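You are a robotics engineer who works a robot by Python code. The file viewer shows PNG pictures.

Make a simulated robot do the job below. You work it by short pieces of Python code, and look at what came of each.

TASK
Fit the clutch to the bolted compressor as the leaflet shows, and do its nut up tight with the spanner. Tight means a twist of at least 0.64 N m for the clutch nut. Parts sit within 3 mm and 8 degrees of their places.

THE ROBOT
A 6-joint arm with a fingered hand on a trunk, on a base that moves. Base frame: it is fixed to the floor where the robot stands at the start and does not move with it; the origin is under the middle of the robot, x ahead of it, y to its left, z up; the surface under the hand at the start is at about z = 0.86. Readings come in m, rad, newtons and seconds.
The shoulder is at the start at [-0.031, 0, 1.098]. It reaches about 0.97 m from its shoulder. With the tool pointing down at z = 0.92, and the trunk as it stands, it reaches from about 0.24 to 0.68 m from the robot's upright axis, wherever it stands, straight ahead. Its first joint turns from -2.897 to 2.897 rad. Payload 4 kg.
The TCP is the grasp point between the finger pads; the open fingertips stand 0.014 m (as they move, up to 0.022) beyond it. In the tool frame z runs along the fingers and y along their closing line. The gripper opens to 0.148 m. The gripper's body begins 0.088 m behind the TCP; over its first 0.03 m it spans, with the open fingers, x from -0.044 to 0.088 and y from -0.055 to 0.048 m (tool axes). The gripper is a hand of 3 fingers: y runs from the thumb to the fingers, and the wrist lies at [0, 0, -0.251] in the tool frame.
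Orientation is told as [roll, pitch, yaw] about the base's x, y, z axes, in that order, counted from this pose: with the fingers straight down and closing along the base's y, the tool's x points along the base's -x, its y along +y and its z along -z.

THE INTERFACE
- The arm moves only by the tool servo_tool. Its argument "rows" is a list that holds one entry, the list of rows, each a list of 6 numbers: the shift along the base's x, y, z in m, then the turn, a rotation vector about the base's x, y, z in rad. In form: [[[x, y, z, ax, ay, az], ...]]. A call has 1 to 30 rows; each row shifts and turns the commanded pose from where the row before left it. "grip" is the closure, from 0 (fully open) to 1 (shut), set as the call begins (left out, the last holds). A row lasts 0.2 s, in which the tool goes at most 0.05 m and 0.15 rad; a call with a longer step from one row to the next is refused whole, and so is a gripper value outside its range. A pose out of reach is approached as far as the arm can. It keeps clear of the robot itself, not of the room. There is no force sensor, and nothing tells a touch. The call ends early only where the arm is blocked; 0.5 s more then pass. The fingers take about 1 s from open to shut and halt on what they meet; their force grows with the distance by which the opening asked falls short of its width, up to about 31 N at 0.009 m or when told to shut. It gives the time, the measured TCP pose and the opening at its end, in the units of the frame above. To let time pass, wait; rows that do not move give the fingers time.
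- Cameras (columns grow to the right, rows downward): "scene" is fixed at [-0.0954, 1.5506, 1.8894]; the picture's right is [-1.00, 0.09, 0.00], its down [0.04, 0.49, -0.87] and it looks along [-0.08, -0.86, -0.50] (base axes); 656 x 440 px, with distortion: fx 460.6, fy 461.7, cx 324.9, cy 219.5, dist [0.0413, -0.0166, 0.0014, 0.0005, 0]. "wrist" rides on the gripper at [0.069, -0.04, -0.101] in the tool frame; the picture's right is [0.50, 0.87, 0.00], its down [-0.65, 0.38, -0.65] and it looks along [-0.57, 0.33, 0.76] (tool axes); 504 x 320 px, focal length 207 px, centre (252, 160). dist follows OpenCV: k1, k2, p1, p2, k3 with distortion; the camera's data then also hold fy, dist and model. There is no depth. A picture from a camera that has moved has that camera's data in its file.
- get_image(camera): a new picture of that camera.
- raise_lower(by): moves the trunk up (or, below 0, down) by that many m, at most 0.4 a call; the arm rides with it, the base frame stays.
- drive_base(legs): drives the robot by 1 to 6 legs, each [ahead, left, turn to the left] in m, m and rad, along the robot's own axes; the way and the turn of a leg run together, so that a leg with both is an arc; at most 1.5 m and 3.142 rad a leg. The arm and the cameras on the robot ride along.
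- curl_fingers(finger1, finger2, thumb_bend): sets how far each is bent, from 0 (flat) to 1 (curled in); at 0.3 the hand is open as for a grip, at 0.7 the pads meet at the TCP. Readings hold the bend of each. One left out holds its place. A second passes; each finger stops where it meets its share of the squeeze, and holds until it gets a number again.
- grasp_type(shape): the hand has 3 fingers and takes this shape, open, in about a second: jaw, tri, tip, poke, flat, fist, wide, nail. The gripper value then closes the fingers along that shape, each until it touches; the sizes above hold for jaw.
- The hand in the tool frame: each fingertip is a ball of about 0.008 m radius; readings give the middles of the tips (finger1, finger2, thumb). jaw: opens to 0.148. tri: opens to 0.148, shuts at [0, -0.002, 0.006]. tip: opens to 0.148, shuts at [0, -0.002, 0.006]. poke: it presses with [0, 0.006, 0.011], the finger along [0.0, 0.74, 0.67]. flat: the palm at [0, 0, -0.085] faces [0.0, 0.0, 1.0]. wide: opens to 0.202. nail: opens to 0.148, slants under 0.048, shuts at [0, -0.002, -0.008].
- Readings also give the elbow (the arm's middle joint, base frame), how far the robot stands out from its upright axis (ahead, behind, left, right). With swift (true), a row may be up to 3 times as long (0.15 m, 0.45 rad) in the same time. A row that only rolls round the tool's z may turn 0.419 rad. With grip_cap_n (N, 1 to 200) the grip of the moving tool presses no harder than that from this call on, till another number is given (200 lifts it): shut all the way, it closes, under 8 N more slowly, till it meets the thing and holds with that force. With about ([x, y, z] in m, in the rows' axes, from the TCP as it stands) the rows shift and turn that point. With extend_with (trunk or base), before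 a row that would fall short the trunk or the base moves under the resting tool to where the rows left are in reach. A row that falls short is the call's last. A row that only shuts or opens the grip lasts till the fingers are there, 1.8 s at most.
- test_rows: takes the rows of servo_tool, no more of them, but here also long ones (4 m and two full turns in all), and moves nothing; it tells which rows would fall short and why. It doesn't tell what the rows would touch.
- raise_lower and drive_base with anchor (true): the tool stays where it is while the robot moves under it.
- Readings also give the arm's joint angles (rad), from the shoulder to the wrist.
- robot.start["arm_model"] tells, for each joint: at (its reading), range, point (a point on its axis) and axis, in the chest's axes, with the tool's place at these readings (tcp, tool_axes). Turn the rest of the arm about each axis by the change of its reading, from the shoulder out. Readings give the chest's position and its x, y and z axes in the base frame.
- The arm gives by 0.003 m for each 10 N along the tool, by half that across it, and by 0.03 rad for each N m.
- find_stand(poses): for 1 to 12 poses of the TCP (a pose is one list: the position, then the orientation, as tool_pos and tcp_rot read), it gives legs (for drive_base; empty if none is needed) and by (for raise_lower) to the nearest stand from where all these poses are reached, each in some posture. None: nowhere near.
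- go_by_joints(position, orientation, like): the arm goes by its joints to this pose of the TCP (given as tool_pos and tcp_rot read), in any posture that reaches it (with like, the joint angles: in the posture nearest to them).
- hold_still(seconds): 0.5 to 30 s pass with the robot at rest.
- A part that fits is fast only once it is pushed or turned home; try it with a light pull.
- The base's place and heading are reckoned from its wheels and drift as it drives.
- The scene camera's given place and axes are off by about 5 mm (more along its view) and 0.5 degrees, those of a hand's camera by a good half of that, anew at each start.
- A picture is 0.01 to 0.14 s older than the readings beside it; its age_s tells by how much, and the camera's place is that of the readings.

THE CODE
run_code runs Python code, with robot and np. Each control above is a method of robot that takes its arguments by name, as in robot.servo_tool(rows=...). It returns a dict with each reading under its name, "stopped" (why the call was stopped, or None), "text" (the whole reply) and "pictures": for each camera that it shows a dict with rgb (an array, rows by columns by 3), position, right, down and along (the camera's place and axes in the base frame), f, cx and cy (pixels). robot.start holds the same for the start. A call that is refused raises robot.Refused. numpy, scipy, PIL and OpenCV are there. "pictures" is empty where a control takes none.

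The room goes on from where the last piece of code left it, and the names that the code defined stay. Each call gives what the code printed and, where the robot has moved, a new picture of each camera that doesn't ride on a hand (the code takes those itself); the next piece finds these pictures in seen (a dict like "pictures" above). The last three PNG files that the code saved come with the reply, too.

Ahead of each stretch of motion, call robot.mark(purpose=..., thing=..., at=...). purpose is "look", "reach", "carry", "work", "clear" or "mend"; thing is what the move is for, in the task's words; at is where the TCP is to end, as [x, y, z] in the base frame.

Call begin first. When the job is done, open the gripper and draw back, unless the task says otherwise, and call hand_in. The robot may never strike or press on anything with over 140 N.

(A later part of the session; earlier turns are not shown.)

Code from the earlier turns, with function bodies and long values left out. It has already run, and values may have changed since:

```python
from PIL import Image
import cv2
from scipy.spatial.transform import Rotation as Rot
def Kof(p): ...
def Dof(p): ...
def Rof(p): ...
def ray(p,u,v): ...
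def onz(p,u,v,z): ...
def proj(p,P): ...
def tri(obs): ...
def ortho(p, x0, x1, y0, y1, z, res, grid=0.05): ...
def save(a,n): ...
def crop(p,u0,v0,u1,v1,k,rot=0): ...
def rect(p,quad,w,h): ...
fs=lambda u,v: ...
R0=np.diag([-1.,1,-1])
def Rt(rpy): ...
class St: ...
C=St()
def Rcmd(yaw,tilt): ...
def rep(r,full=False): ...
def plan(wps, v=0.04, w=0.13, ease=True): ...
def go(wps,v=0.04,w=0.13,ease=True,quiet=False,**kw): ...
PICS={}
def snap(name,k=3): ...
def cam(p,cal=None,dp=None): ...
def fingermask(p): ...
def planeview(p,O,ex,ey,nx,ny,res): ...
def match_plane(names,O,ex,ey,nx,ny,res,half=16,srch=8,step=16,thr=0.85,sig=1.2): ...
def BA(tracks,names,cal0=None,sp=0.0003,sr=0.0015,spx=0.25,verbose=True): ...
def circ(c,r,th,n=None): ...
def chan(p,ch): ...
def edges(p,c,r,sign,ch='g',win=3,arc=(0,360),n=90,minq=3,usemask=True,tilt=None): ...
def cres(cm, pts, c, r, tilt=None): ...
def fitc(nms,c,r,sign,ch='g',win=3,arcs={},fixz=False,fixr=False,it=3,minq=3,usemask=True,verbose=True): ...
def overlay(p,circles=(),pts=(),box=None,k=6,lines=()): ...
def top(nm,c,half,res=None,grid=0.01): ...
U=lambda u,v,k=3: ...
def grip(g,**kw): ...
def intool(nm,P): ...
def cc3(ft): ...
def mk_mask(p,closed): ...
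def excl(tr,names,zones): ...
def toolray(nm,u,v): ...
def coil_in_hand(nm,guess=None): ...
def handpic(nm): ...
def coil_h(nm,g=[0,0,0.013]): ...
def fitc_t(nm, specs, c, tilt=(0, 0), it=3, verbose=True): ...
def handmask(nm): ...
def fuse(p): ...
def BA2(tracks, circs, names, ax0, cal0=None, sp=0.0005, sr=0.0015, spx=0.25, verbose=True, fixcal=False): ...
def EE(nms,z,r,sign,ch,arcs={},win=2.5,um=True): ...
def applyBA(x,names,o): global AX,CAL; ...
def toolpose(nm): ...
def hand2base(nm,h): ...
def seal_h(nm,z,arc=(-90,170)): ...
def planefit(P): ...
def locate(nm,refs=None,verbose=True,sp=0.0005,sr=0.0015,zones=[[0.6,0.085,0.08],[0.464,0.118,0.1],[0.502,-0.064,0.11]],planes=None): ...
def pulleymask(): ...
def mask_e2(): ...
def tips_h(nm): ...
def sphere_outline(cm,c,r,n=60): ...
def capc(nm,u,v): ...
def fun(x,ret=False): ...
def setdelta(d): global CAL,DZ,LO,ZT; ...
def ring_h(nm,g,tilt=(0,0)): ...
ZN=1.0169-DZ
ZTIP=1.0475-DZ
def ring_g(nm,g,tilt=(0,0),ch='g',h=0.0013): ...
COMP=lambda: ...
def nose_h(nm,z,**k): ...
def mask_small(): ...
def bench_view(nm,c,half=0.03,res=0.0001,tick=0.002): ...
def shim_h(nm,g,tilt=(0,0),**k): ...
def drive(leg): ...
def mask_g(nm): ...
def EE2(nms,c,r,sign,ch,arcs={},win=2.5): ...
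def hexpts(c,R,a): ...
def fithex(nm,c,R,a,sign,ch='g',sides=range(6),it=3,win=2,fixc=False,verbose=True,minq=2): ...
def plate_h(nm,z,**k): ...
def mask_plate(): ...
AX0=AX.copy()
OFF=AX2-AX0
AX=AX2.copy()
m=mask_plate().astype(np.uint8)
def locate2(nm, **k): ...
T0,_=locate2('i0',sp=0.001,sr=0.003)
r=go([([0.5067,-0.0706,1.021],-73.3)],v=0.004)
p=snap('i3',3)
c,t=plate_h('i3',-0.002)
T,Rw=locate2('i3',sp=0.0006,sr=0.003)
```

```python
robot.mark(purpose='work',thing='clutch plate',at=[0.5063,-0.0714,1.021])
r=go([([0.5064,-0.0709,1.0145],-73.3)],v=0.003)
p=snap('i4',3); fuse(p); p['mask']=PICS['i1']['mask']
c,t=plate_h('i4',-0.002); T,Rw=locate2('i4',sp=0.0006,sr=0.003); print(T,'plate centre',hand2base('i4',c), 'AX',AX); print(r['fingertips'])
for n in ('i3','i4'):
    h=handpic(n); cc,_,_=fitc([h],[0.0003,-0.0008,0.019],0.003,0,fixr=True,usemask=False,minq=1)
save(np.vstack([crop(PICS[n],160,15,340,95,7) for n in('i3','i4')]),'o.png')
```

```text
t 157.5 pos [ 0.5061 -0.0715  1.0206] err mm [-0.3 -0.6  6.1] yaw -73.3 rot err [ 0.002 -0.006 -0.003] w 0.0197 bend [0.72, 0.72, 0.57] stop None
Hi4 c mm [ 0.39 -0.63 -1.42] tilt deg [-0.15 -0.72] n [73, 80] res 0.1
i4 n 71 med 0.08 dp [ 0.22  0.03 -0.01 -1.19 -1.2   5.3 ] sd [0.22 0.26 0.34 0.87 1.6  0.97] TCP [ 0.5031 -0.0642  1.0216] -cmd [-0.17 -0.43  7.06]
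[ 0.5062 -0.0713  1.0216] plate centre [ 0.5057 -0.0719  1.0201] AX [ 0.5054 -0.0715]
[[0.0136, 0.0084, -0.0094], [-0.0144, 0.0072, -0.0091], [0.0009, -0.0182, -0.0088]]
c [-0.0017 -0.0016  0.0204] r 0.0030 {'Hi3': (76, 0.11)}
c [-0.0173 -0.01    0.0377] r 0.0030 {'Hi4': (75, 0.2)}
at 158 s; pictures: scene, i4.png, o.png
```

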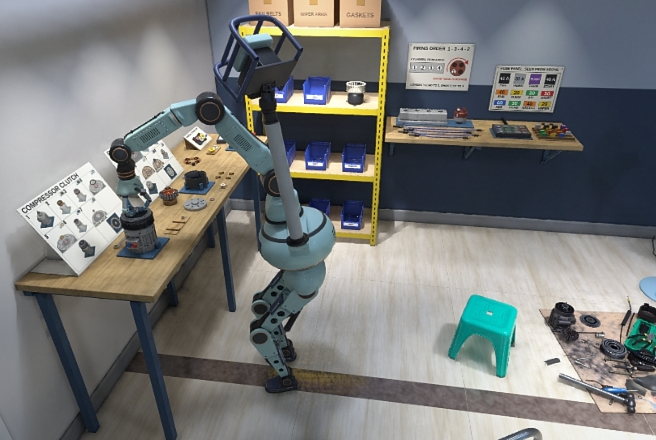

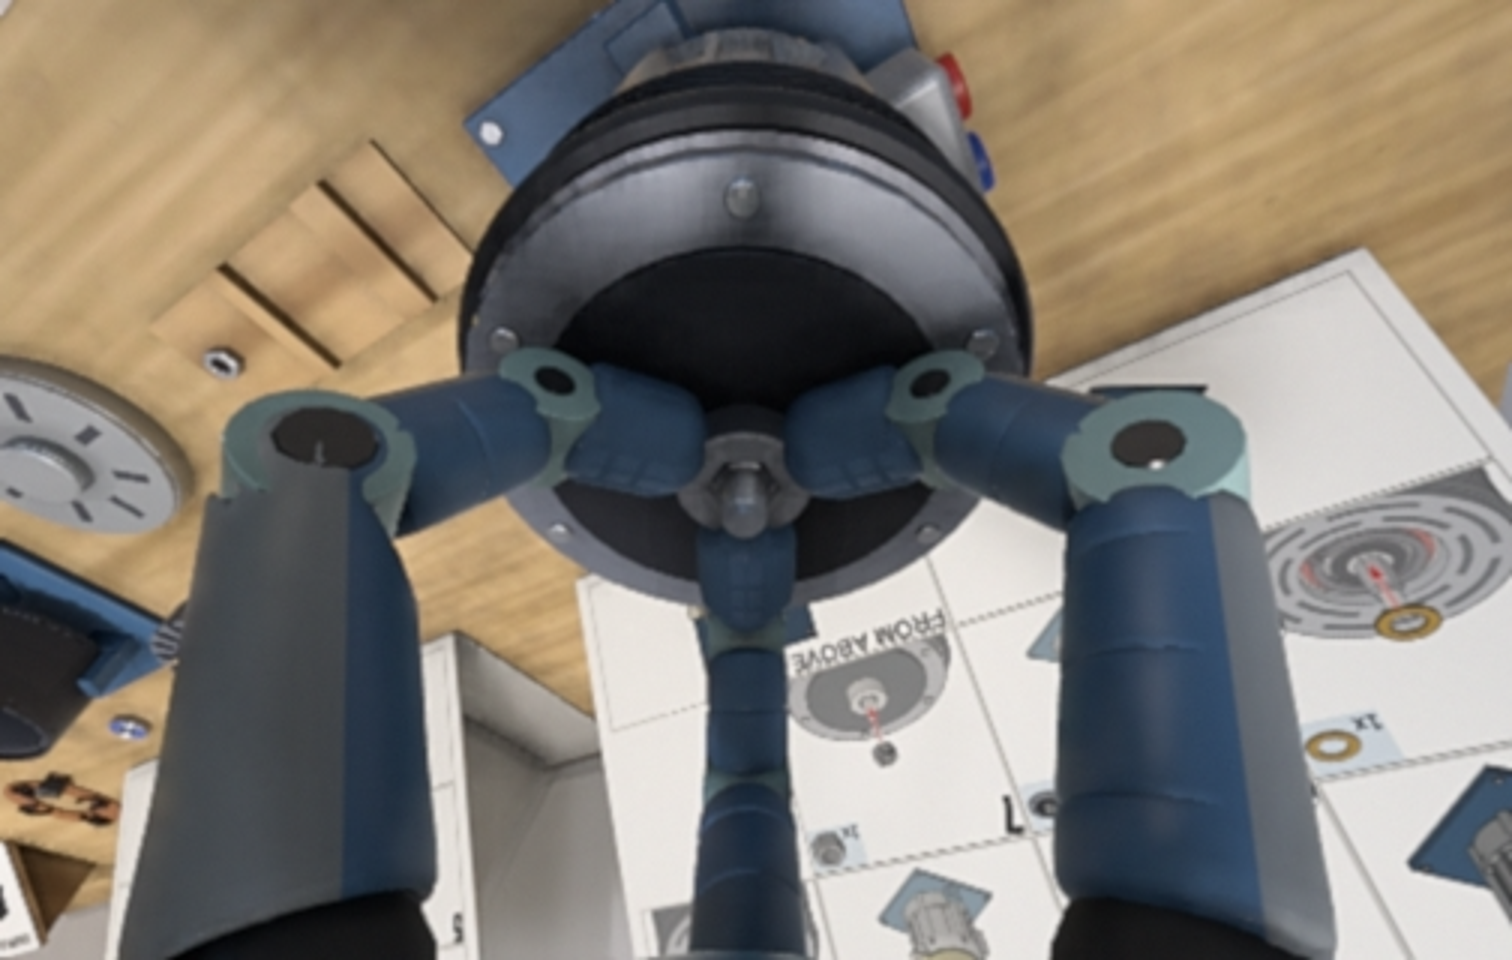

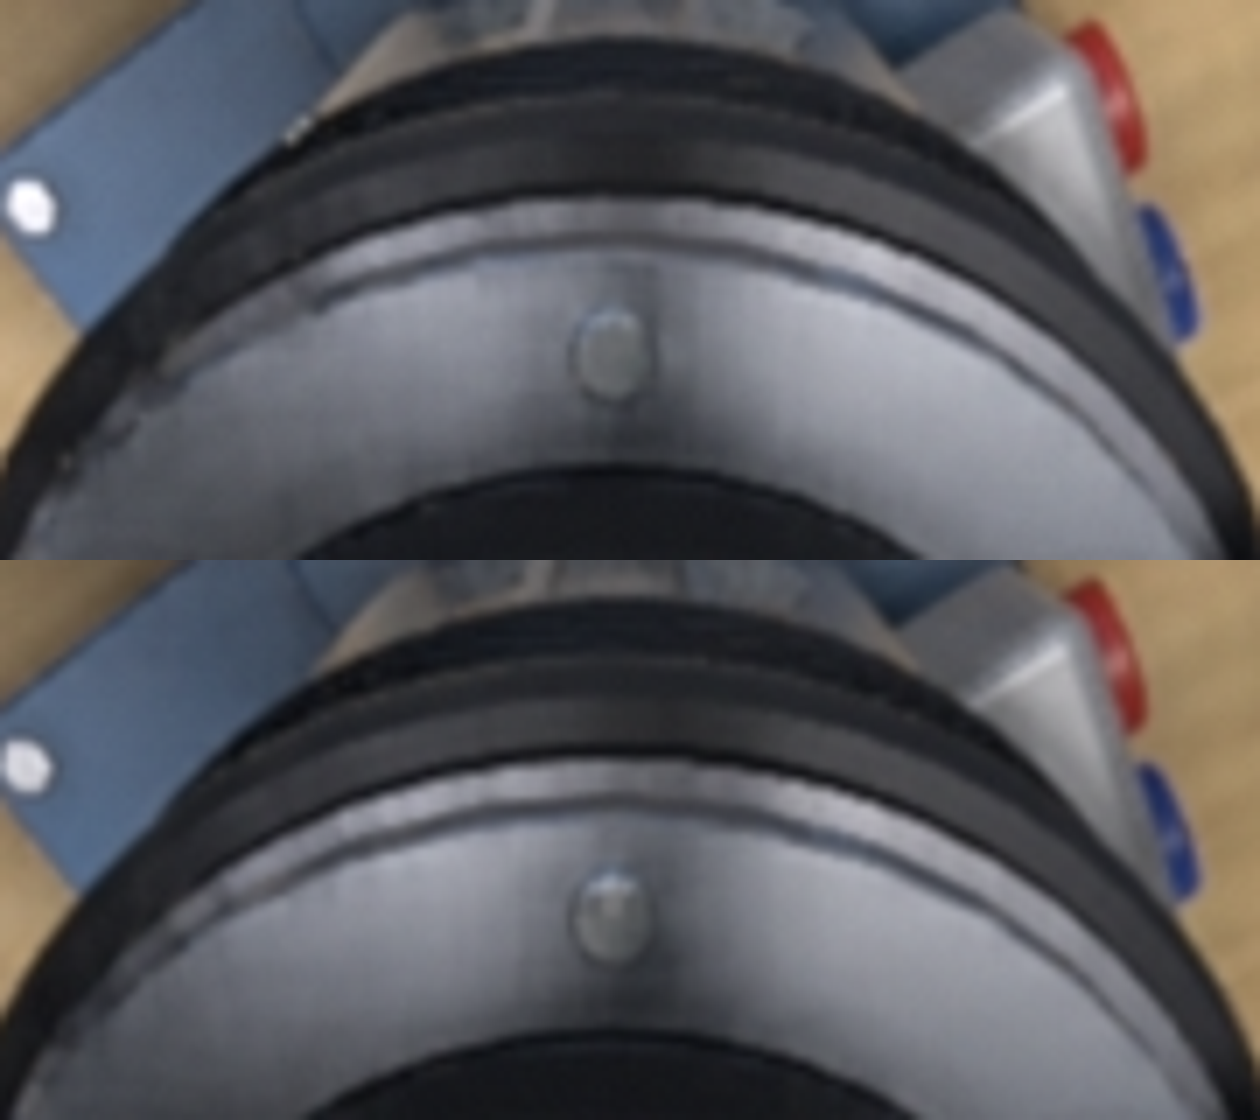

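```python
print(C.last["joints allow a turn about the tool's z of"])
Nc=np.array([0.389,-0.285,0.869])
res=[]
for n,p in PICS.items():
    if n.startswith('H') or n.startswith('i'): continue
    cm=cam(p); uv=proj(cm,Nc)[0]; d=(Nc-cm['position'])@cm['along']
    if d>0 and 10<uv[0]<494 and 10<uv[1]<310: res.append((round(float(np.linalg.norm(Nc-cm['position'])),3),n,np.round(uv).tolist(), 'dp' in p))
res.sort(); print(res[:30])
ims=[]
for d,n,uv,_ in res[:16]:
    o=bench_view(n,Nc,half=0.018,res=0.0001); cv2.putText(o,n,(5,20),0,0.7,(255,255,255),2); ims.append(o[:360,:360])
save(np.vstack([np.hstack(ims[i:i+4]) for i in range(0,16,4)]),'o.png')
```

```text
[2.967, -2.793]
[(0.144, 'g4', [205.0, 162.0], False), (0.145, 'g2', [204.0, 162.0], True), (0.145, 'g3', [205.0, 162.0], False), (0.155, 'g5', [207.0, 150.0], False), (0.157, 'g1', [208.0, 147.0], True), (0.18, 'e5', [139.0, 198.0], False), (0.18, 'e6', [139.0, 197.0], False), (0.18, 'f2', [144.0, 189.0], False), (0.18, 'g6', [213.0, 127.0], False), (0.181, 'f3', [145.0, 190.0], False), (0.185, 'f4', [148.0, 180.0], False), (0.185, 'f5', [148.0, 180.0], False), (0.186, 'e7', [141.0, 190.0], False), (0.187, 'e4', [142.0, 190.0], False), (0.195, 'f1', [152.0, 170.0], False), (0.197, 'e3', [150.0, 172.0], False), (0.217, 'e2', [162.0, 150.0], True), (0.23, 'f6', [171.0, 136.0], False), (0.247, 'e8', [174.0, 128.0], False), (0.247, 'e8b', [174.0, 128.0], True), (0.32, 'e1', [188.0, 104.0], True), (0.378, 'f13', [75.0, 119.0], False), (0.379, 'f12', [77.0, 118.0], False), (0.379, 'g10', [77.0, 119.0], False), (0.379, 'g9', [78.0, 119.0], False), (0.38, 'f10', [78.0, 118.0], False), (0.381, 'f8', [77.0, 117.0], False), (0.381, 'f9', [78.0, 117.0], False), (0.383, 'f11', [79.0, 116.0], False), (0.388, 'g8', [84.0, 114.0],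 False)]
at 158 s; pictures: o.png
```

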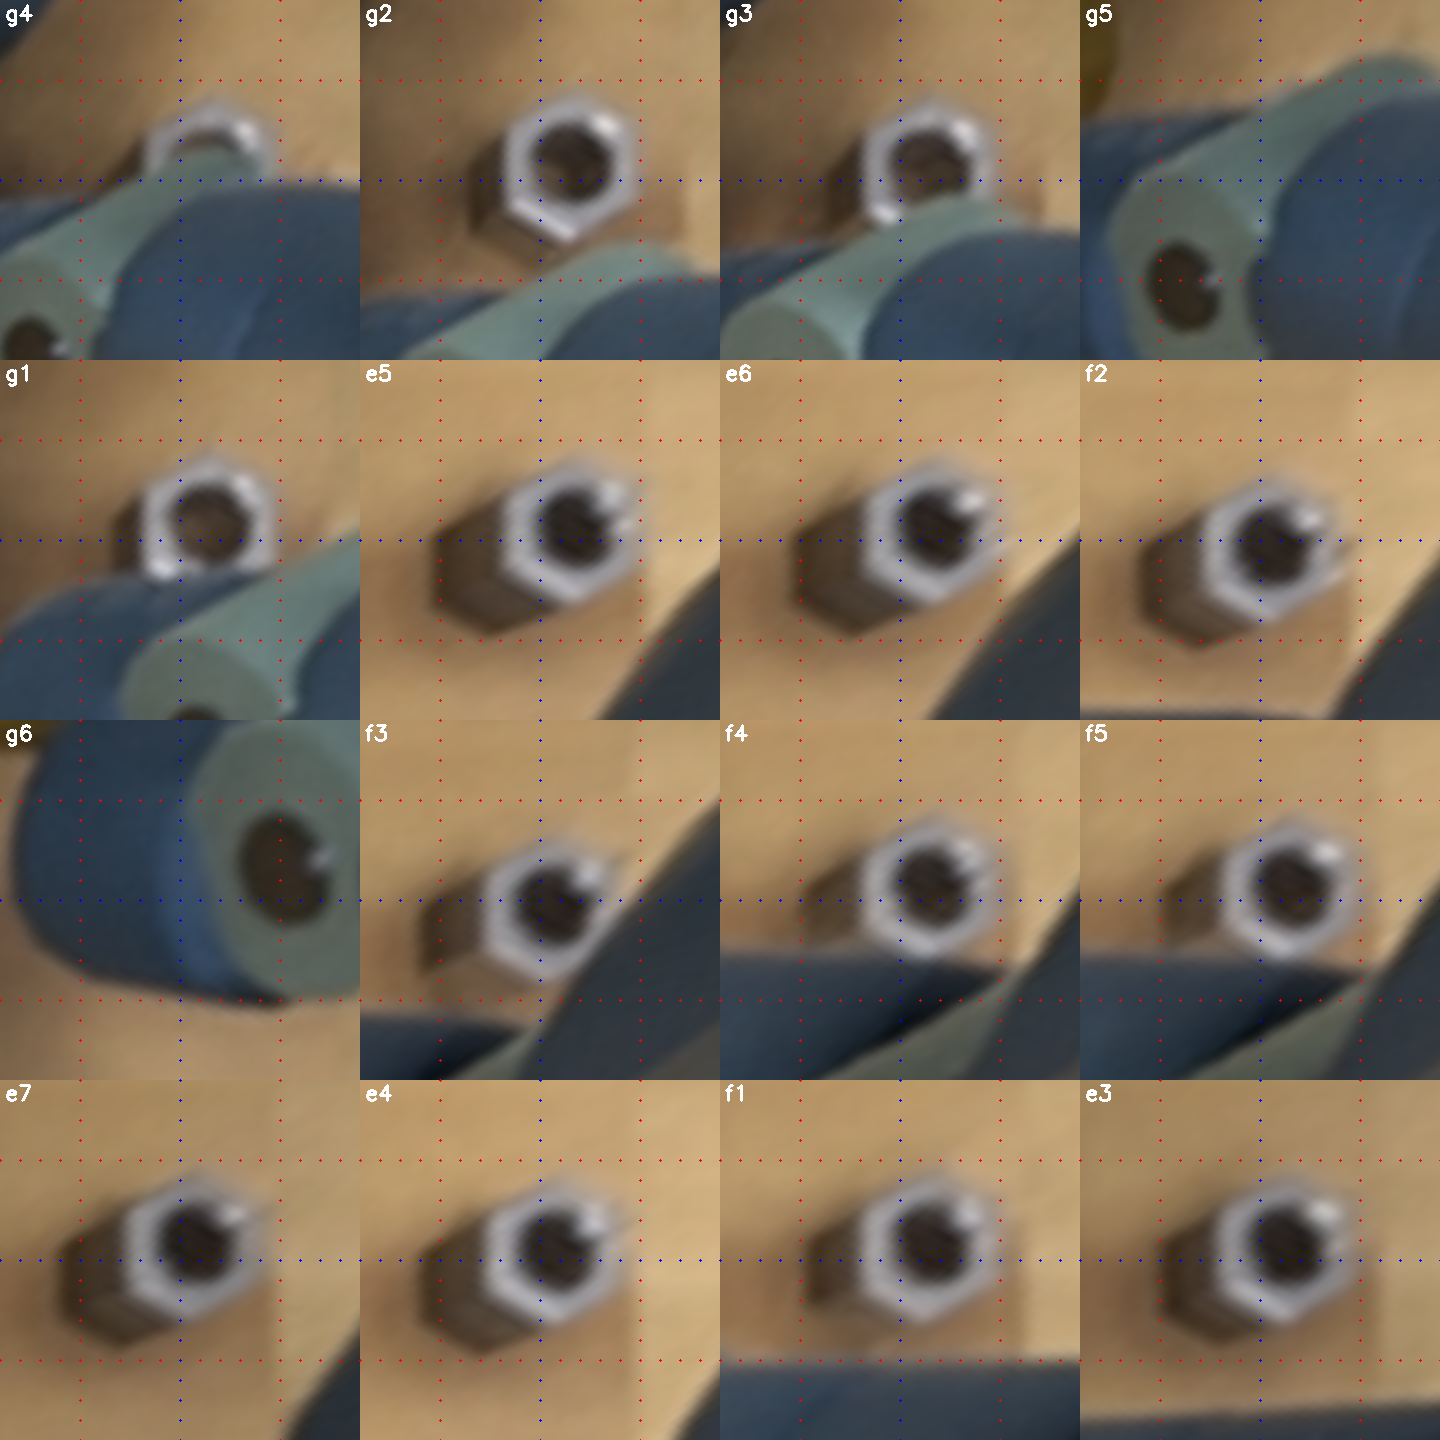

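```python
for n in ('g2','g1'):
    print(n,PICS[n]['dp'])
hx=[fithex(n,np.array([0.3898,-0.2882,0.869]),0.0072,-14,-1,ch='b') for n in ('g2',)]
for n in ('g2','e5','e4','e3','e2','f1'):
    fitc([n],[0.3898,-0.2882,0.869],0.004,1,ch='b',fixz=True,usemask=False,win=2)
hp=cam(PICS['Hi4'])
for (u,v,hd,sg) in ((555,381,150,1),(931,383,270,-1),(325,437,150,1),(1147,445,270,-1)):
    d=ray(hp,*U(u,v)); o=hp['position']; e=np.array([np.cos(np.radians(hd)),np.sin(np.radians(hd)),0]); nrm=sg*np.array([-e[1],e[0],0])
    for w in (0.008,0.0095,0.011):
        s=(w-o@nrm)/(d@nrm); X=o+s*d; print(hd,w,'r %.4f z %.4f'%(X@e,X[2]), 'px size mm %.2f'%(1000*(s*d@hp['along'])/207/3))
ims=[]
for n in ('e1','e2','e8b'):
    o=bench_view(n,np.array([0.3898,-0.2882,0.8615]),half=0.05,res=0.0002); cv2.putText(o,n,(5,20),0,0.7,(255,255,255),2); ims.append(o[:500,:500])
save(np.hstack(ims),'o.png')
```

```text
g2 [ 0.     -0.     -0.0002  0.0011 -0.0007 -0.0004]
g1 [-0.0003 -0.0003 -0.0006  0.0005  0.0004 -0.0005]
Traceback (most recent call last):
  File "code89", line 3, in <module>
    hx=[fithex(n,np.array([0.3898,-0.2882,0.869]),0.0072,-14,-1,ch='b') for n in ('g2',)]
        ~~~~~~^^^^^^^^^^^^^^^^^^^^^^^^^^^^^^^^^^^^^^^^^^^^^^^^^^^^^^^^^
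  File "code67", line 15, in fithex
    p=PICS[nm];cm=cam(p);g=ndi.gaussian_filter(chan(p,ch),0.4);c=np.array(c,float);s=np.arange(-win,win+.01,.1)
                                               ~~~~^^^^^^
  File "code9", line 10, in chan
    return {'g':a.mean(2),'rg':a[...,0]-a[...,1],'yb':(a[...,0]+a[...,1])/2-a[...,2],'G':a[...,1],'B':a[...,2],'R':a[...,0]}[ch]
           ~~~~~~~~~~~~~~~~~~~~~~~~~~~~~~~~~~~~~~~~~~~~~~~~~~~~~~~~~~~~~~~~~~~~~~~~~~~~~~~~~~~~~~~~~~~~~~~~~~~~~~~~~~~~~~~~~^^^^
KeyError: 'b'
at 158 s; pictures: none, as the robot has not moved
```

```python
hx=[fithex(n,np.array([0.3898,-0.2882,0.869]),0.0072,-14,-1,ch='B') for n in ('g2','e5','e4')]
for n in ('g2','e5','e4','e3','e2','f1'):
    fitc([n],[0.3898,-0.2882,0.869],0.004,1,ch='B',fixz=True,usemask=False,win=2)
hp=cam(PICS['Hi4'])
for (u,v,hd,sg) in ((555,381,150,1),(931,383,270,-1),(325,437,150,1),(1147,445,270,-1)):
    d=ray(hp,*U(u,v)); o=hp['position']; e=np.array([np.cos(np.radians(hd)),np.sin(np.radians(hd)),0]); nrm=sg*np.array([-e[1],e[0],0])
    for w in (0.008,0.0095,0.011):
        s=(w-o@nrm)/(d@nrm); X=o+s*d; print(hd,w,'r %.4f z %.4f'%(X@e,X[2]), 'px size mm %.2f'%(1000*(s*d@hp['along'])/207/3))
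ims=[]
for n in ('e1','e2','e8b'):
    o=bench_view(n,np.array([0.3898,-0.2882,0.8615]),half=0.05,res=0.0002); cv2.putText(o,n,(5,20),0,0.7,(255,255,255),2); ims.append(o[:500,:500])
save(np.hstack(ims),'o.png')
```

```text
g2 hex c [ 0.3896 -0.2881  0.869 ] AF 12.86 mm corner dir -13.5 n 42 res 0.07
e5 hex c [ 0.3889 -0.2882  0.869 ] AF 12.49 mm corner dir -14.6 n 38 res 0.07
e4 hex c [ 0.3892 -0.2863  0.869 ] AF 12.46 mm corner dir -13.5 n 41 res 0.14
c [ 0.3899 -0.2884  0.869 ] r 0.0041 {'g2': (90, 0.1)}
c [ 0.3892 -0.2885  0.869 ] r 0.0038 {'e5': (90, 0.11)}
c [ 0.3894 -0.2867  0.869 ] r 0.0039 {'e4': (90, 0.1)}
c [ 0.3897 -0.2877  0.869 ] r 0.0039 {'e3': (90, 0.12)}
c [ 0.3895 -0.2882  0.869 ] r 0.0042 {'e2': (49, 0.1)}
c [ 0.3898 -0.2883  0.869 ] r 0.0039 {'f1': (90, 0.2)}
150 0.008 r -0.0653 z -0.0692 px size mm 0.31
150 0.0095 r -0.0626 z -0.0650 px size mm 0.30
150 0.011 r -0.0599 z -0.0608 px size mm 0.29
270 0.008 r -0.0576 z -0.0626 px size mm 0.30
270 0.0095 r -0.0552 z -0.0586 px size mm 0.29
270 0.011 r -0.0528 z -0.0547 px size mm 0.28
150 0.008 r -0.2530 z -0.1637 px size mm 0.52
150 0.0095 r -0.2455 z -0.1571 px size mm 0.51
150 0.011 r -0.2381 z -0.1505 px size mm 0.50
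270 0.008 r -0.2017 z -0.1256 px size mm 0.45
270 0.0095 r -0.1957 z -0.1201 px size mm 0.44
270 0.011 r -0.1897 z -0.1145 px size mm 0.43
at 158 s; pictures: o.png
```

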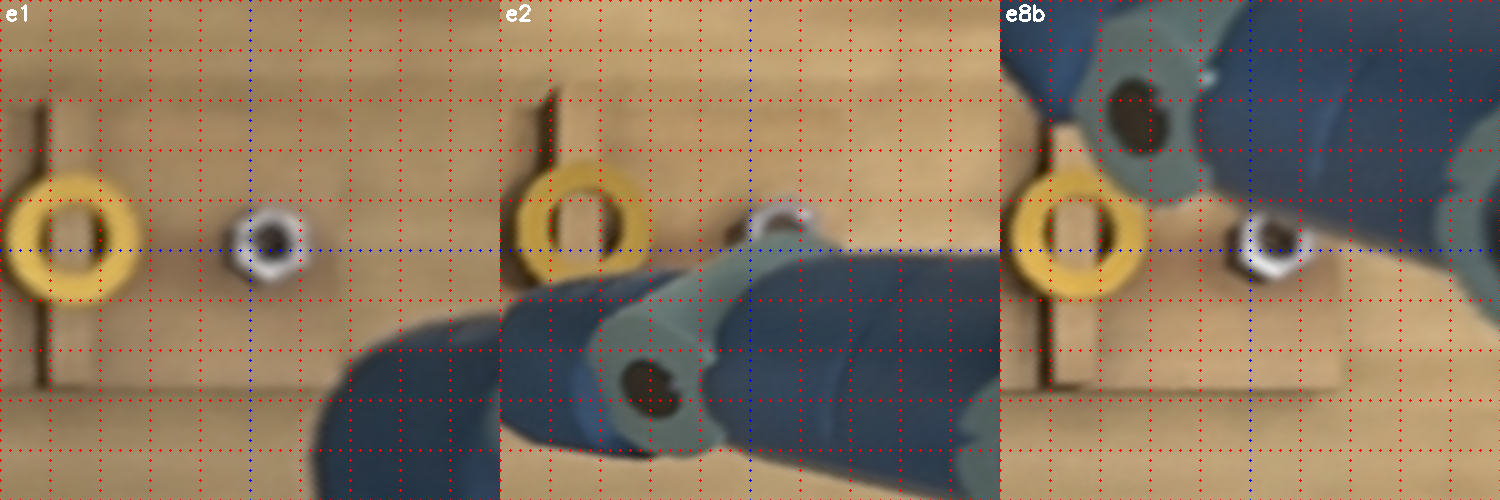

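```python
def m2n(P):
    P=np.array(P,float); q=Rot.from_rotvec([0,0,-0.0042]).apply(np.r_[P[:2]-AX0,0])[:2]+AX; return np.r_[q,P[2:]]
NUT=m2n([0.3897,-0.2882]); print(NUT)
ims=[top(n,np.array([0.43,-0.38,0.862]),0.2,res=0.0006,grid=0.05) for n in ('e1','i0')]
save(np.hstack(ims),'o.png')
s=seen['scene']; save(np.array(Image.fromarray(s['rgb']).crop((90,130,240,270)).resize((1200,1120),Image.BICUBIC)),'o2.png')
```

```text
[ 0.3919 -0.2948]
at 158 s; pictures: o.png, o2.png
```

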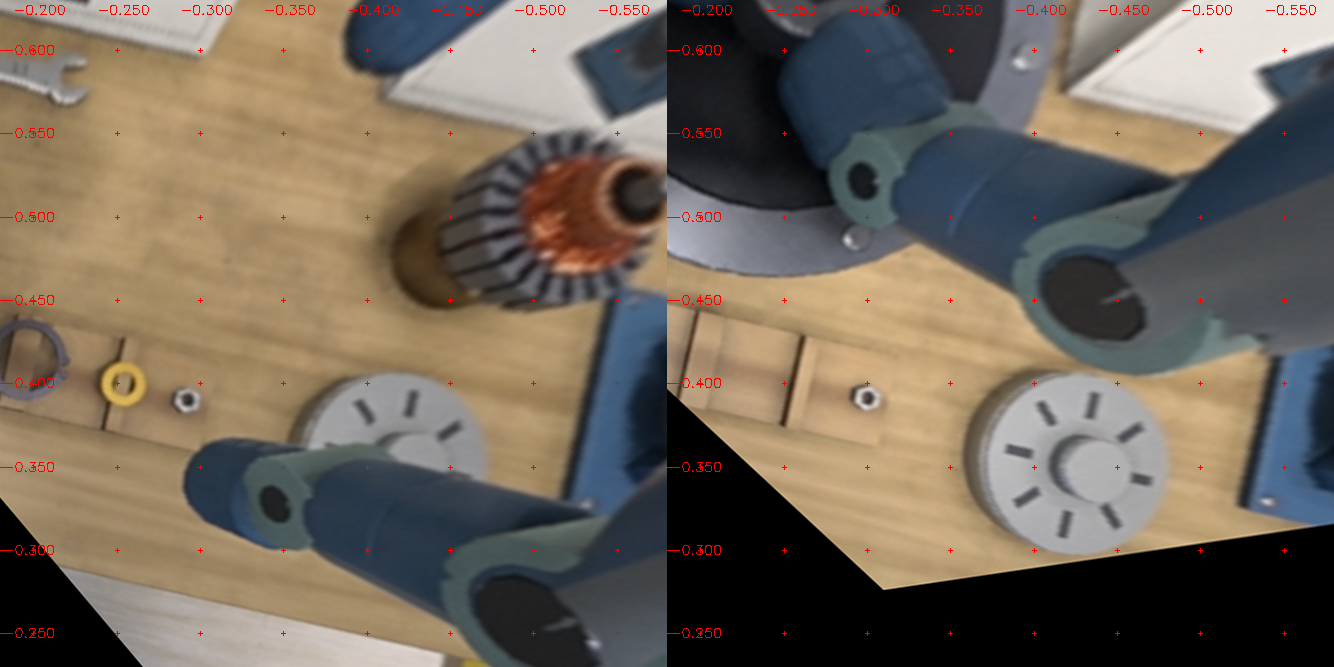

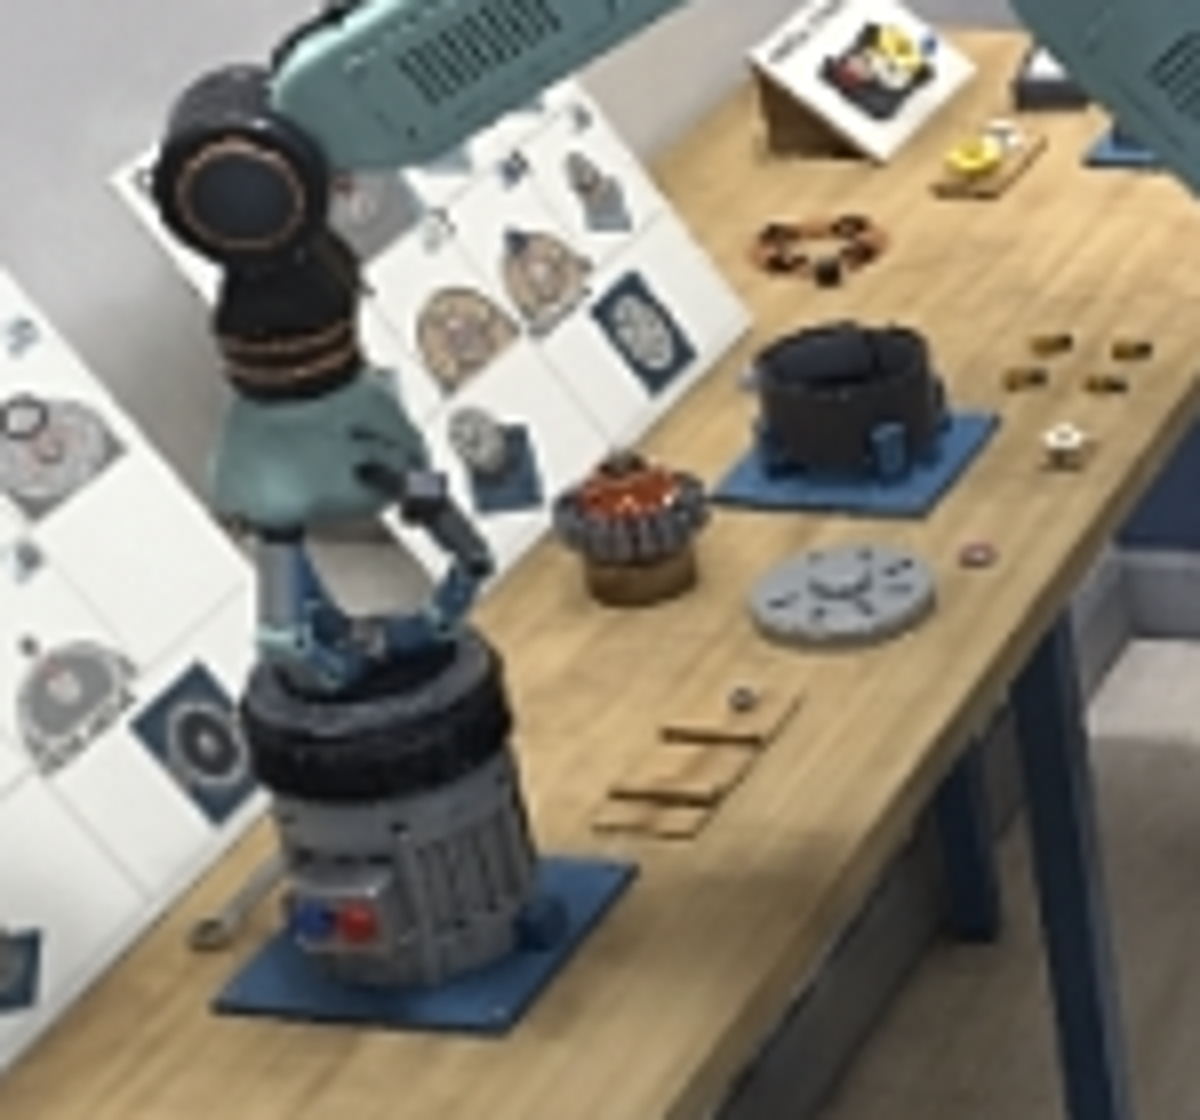

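```python
robot.mark(purpose='clear',thing='clutch plate',at=[0.506,-0.071,1.06])
r=go([([0.5062,-0.0712,1.0235],-73.3)],v=0.005,ease=False,grip=0.78)
r=go([([0.5062,-0.0712,1.058],-73.3)],v=0.02,ease=False)
p=snap('i5',3); fuse(p)
robot.mark(purpose='reach',thing='clutch nut',at=[NUT[0],NUT[1],0.865])
r=go([([0.455,-0.175,1.05],-50),([0.405,-0.27,0.96],-24),([NUT[0],NUT[1],0.895],-14)],v=0.045,grip=0.835)
p=snap('j0',3); fuse(p); print(r['fingertips'])
```

```text
t 158.4 pos [ 0.5063 -0.0707  1.0231] err mm [ 0.1  0.5 -0.4] yaw -73.3 rot err [ 0.002 -0.002 -0.003] w 0.0311 bend [0.67, 0.67, 0.53] stop None
t 159.2 pos [ 0.5045 -0.0701  1.0576] err mm [-1.7  1.1 -0.4] yaw -73.3 rot err [ 0.002 -0.002 -0.003] w 0.0311 bend [0.66, 0.66, 0.54] stop None
t 161.6 pos [ 0.3902 -0.2954  0.8942] err mm [-1.7 -0.6 -0.8] yaw -14.0 rot err [ 0.003 -0.001 -0.002] w 0.0244 bend [0.69, 0.69, 0.56] stop None
[[0.0174, 0.0101, -0.0079], [-0.0172, 0.0103, -0.0082], [0.0003, -0.0204, -0.0081]]
at 162 s; pictures: scene, i5.png, j0.png
```

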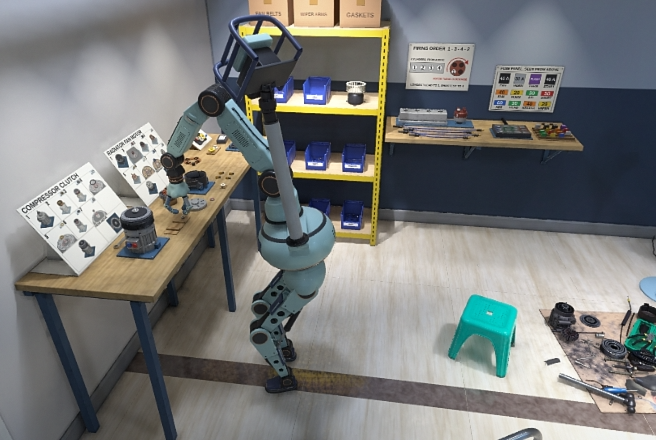

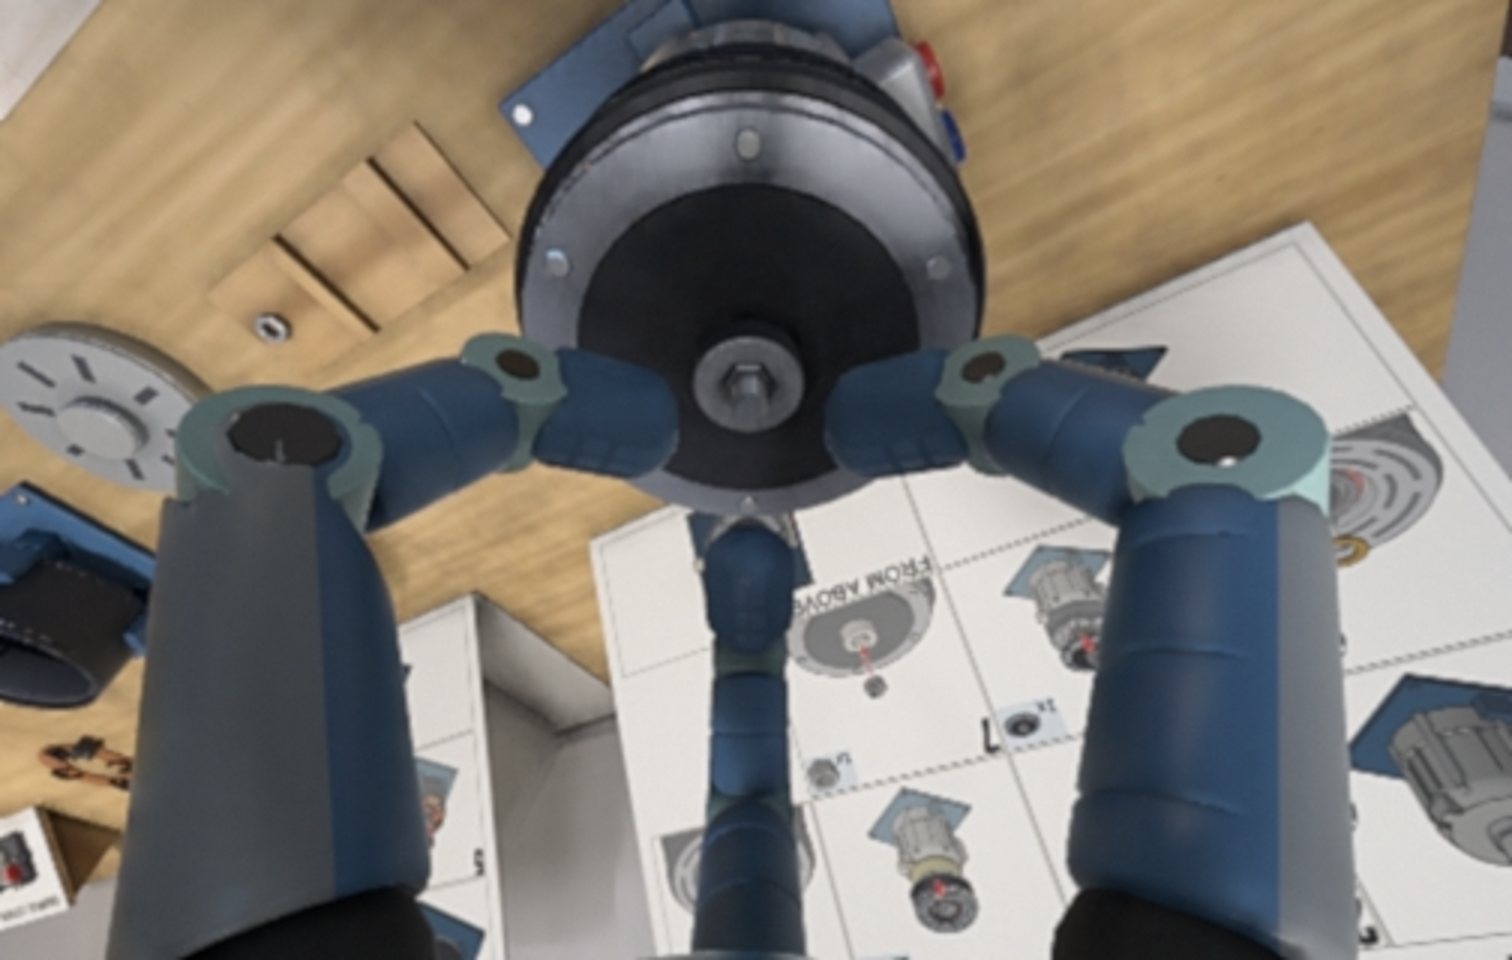

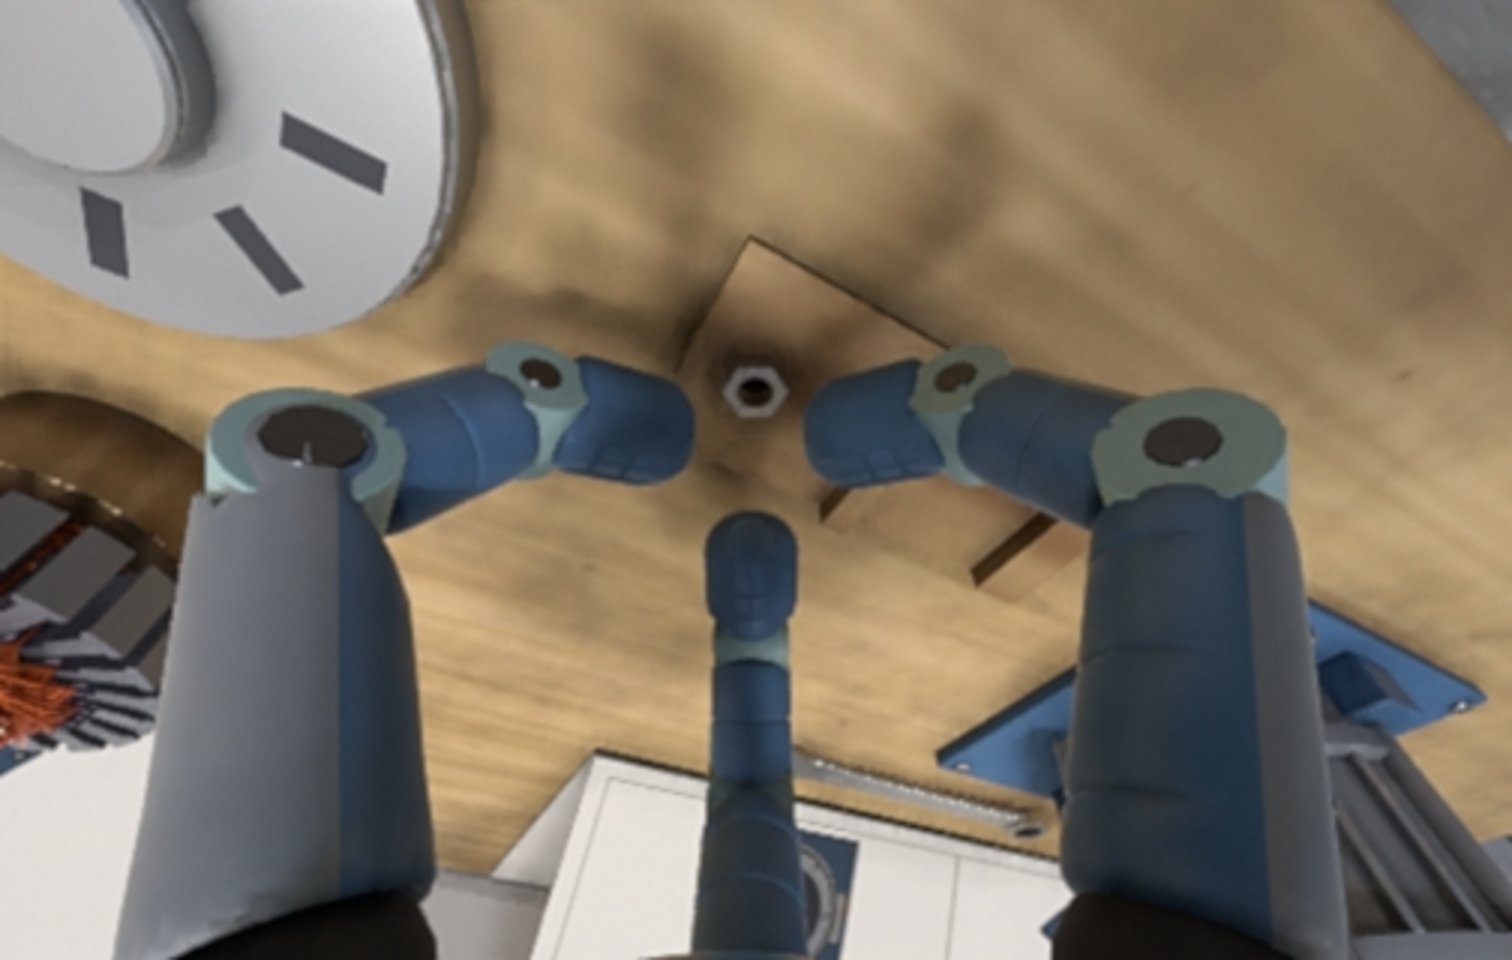

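```python
T,Rw=toolpose('j0'); print(T)
hx=fithex('j0',np.r_[NUT,0.869],0.0074,-14,-1,ch='B')
cc=fitc(['j0'],hx[0],0.004,1,ch='B',fixz=True,usemask=False,win=2)
print('nut-TCP',(hx[0]-T)*1000, 'hand', (Rw@R0).T@(hx[0]-T)*1000)
save(overlay(PICS['j0'],[(cc[0],cc[1])],[],(230,110,275,150),20,lines=[hexpts(*hx),hexpts(hx[0]-[0,0,0.0075],hx[1],hx[2])]),'o.png')
print(fitc_t('i5',[(0,0.0414,1,'g',(0,360)),(0.0103,0.0128,-1,'g',(0,360))],np.r_[AX,1.0201]))
print(fitc(['i5'],np.r_[AX,1.0304],0.0128,-1,fixz=True,usemask=False)[:2])
```

```text
[ 0.3908 -0.2959  0.8946]
j0 hex c [ 0.3917 -0.2942  0.869 ] AF 13.42 mm corner dir -13.0 n 42 res 0.08
c [ 0.3918 -0.2941  0.869 ] r 0.0040 {'j0': (90, 0.1)}
nut-TCP [  0.9554   1.7644 -25.5509] hand [  0.4891   1.8938 -25.5548]
i5 c mm [ 505.    -71.29 1019.86] tilt deg [-0.6  -0.31] n [69, 90] res 0.1
(array([ 0.505 , -0.0713,  1.0199]), array([-0.0104, -0.0055]))
c [ 0.5049 -0.0711  1.0304] r 0.0128 {'i5': (90, 0.1)}
(array([ 0.5049, -0.0711,  1.0304]), np.float64(0.012815421442870152))
at 162 s; pictures: o.png
```

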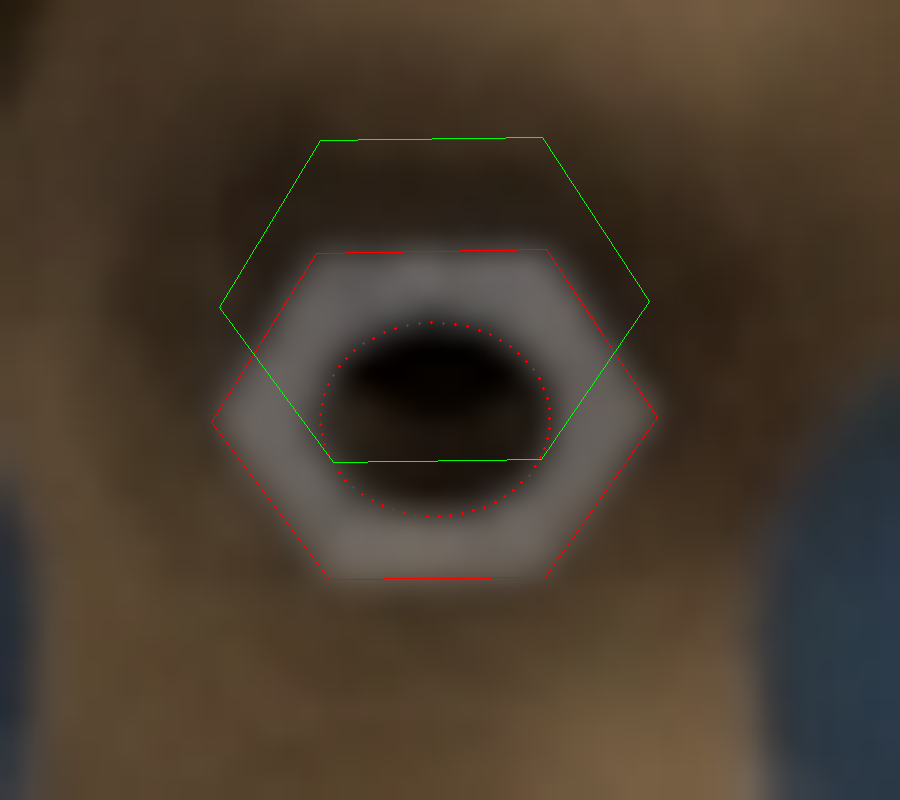

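```python
r=go([([0.3925,-0.2930,0.875],-13.5),([0.3925,-0.2930,0.8625],-13.5)],v=0.008)
p=snap('j1',3); fuse(p); T,Rw=toolpose('j1'); print(T, r['fingertips'])
hx=fithex('j1',np.r_[0.3917,-0.2942,0.869],0.0076,-13.5,-1,ch='B',sides=[1,3,5],win=2.5)
cc=fitc(['j1'],np.r_[0.3917,-0.2942,0.869],0.004,1,ch='B',fixz=True,usemask=False,win=3)
print('hand', (Rw@R0).T@(cc[0]-T)*1000)
save(crop(p,205,120,295,190,12),'o.png')
```

```text
t 163.1 pos [ 0.3914 -0.2938  0.8636] err mm [-1.1 -0.8  1.1] yaw -13.5 rot err [ 0.    -0.003 -0.   ] w 0.0244 bend [0.69, 0.69, 0.56] stop None
[ 0.3919 -0.2936  0.8634] [[0.0174, 0.0101, -0.0079], [-0.0172, 0.0103, -0.0082], [0.0004, -0.0205, -0.0081]]
j1 hex c [ 0.3905 -0.2941  0.869 ] AF 13.45 mm corner dir -13.3 n 21 res 0.00
c [ 0.3906 -0.2941  0.869 ] r 0.0041 {'j1': (90, 0.1)}
hand [-1.1419 -0.8015  5.5613]
at 163 s; pictures: scene, j1.png, o.png
```

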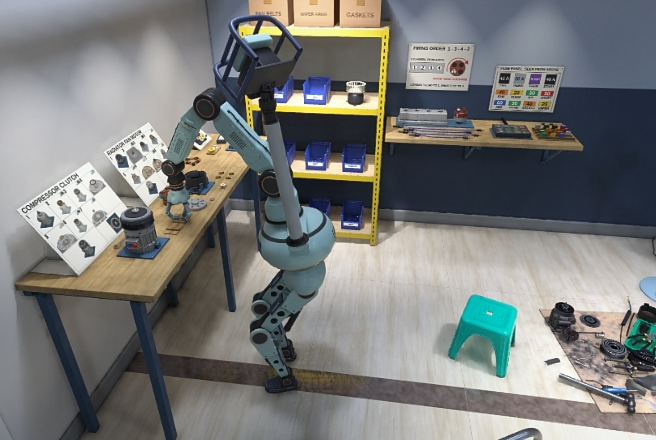

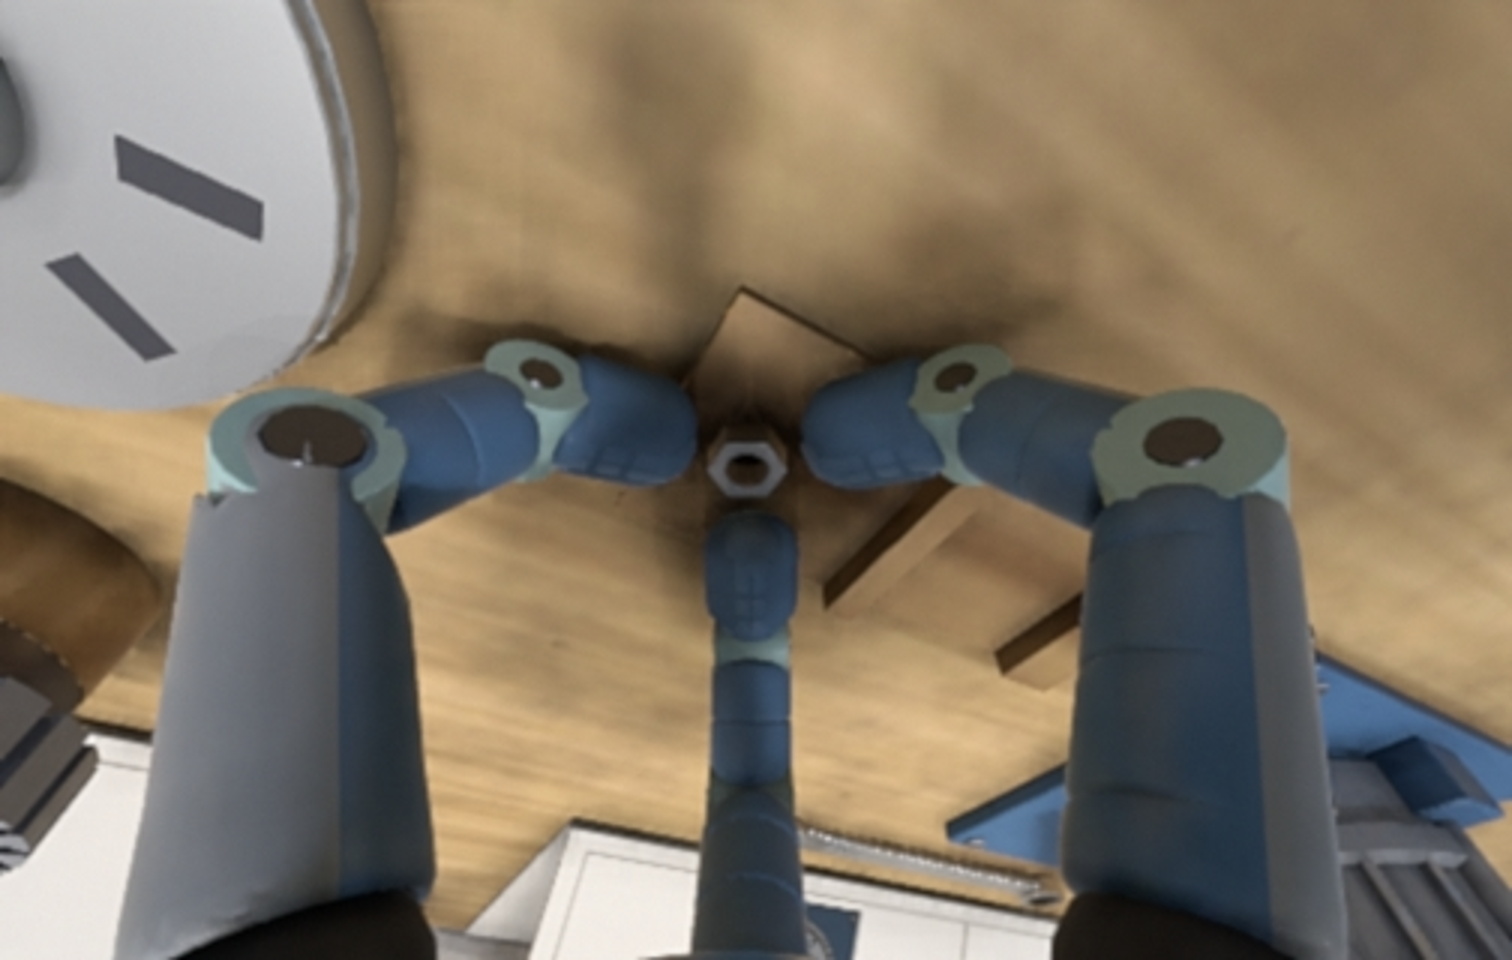

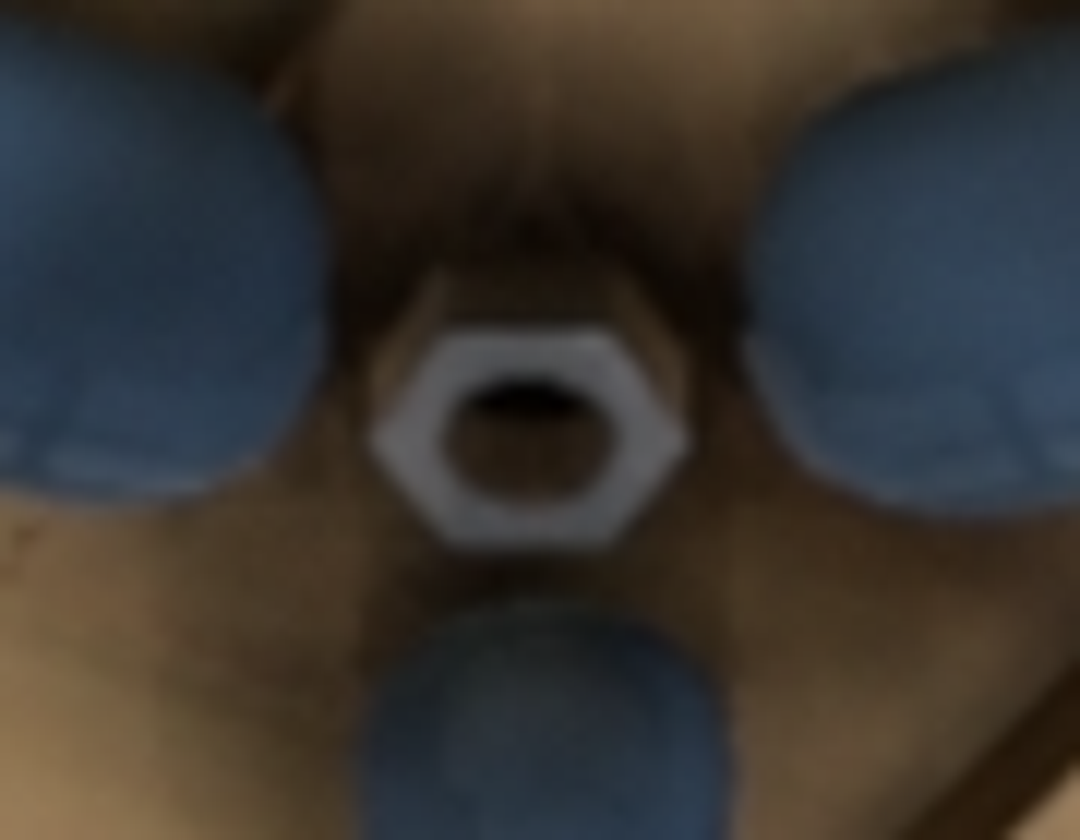

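```python
r=grip(1.0,grip_cap_n=5)
r=robot.hold_still(seconds=0.5); rep(r); print(r['fingertips'])
p=snap('j2',3); fuse(p)
def nut_h(nm,z=0.005,c=(0,0),a=0,sides=range(6)):
    h=handpic(nm)
    cc=fitc([h],np.r_[c,z],0.0041,1,ch='B',fixz=True,usemask=False,win=3,minq=2)
    return cc[0]
print(nut_h('j2'))
save(crop(p,205,120,295,190,12),'o.png')
```

```text
t 163.8 pos [ 0.3924 -0.2937  0.8635] err mm [-0.1 -0.7  1. ] yaw -13.5 rot err [ 0.001 -0.001 -0.   ] w 0.0115 bend [0.72, 0.72, 0.61] stop None
[[0.0125, 0.0071, -0.008], [-0.0105, 0.0051, -0.0076], [-0.0001, -0.013, -0.008]]
t 164.3 pos [ 0.3924 -0.2936  0.863 ] err mm [-0.1 -0.6  0.5] yaw -13.5 rot err [ 0.001 -0.001 -0.   ] w 0.0105 bend [0.73, 0.73, 0.61] stop None
[[0.0118, 0.0061, -0.0084], [-0.0108, 0.0061, -0.0092], [-0.0001, -0.0131, -0.0088]]
c [0.0006 0.0011 0.005 ] r 0.0039 {'Hj2': (90, 0.2)}
[0.0006 0.0011 0.005 ]
at 164 s; pictures: scene, j2.png, o.png
```

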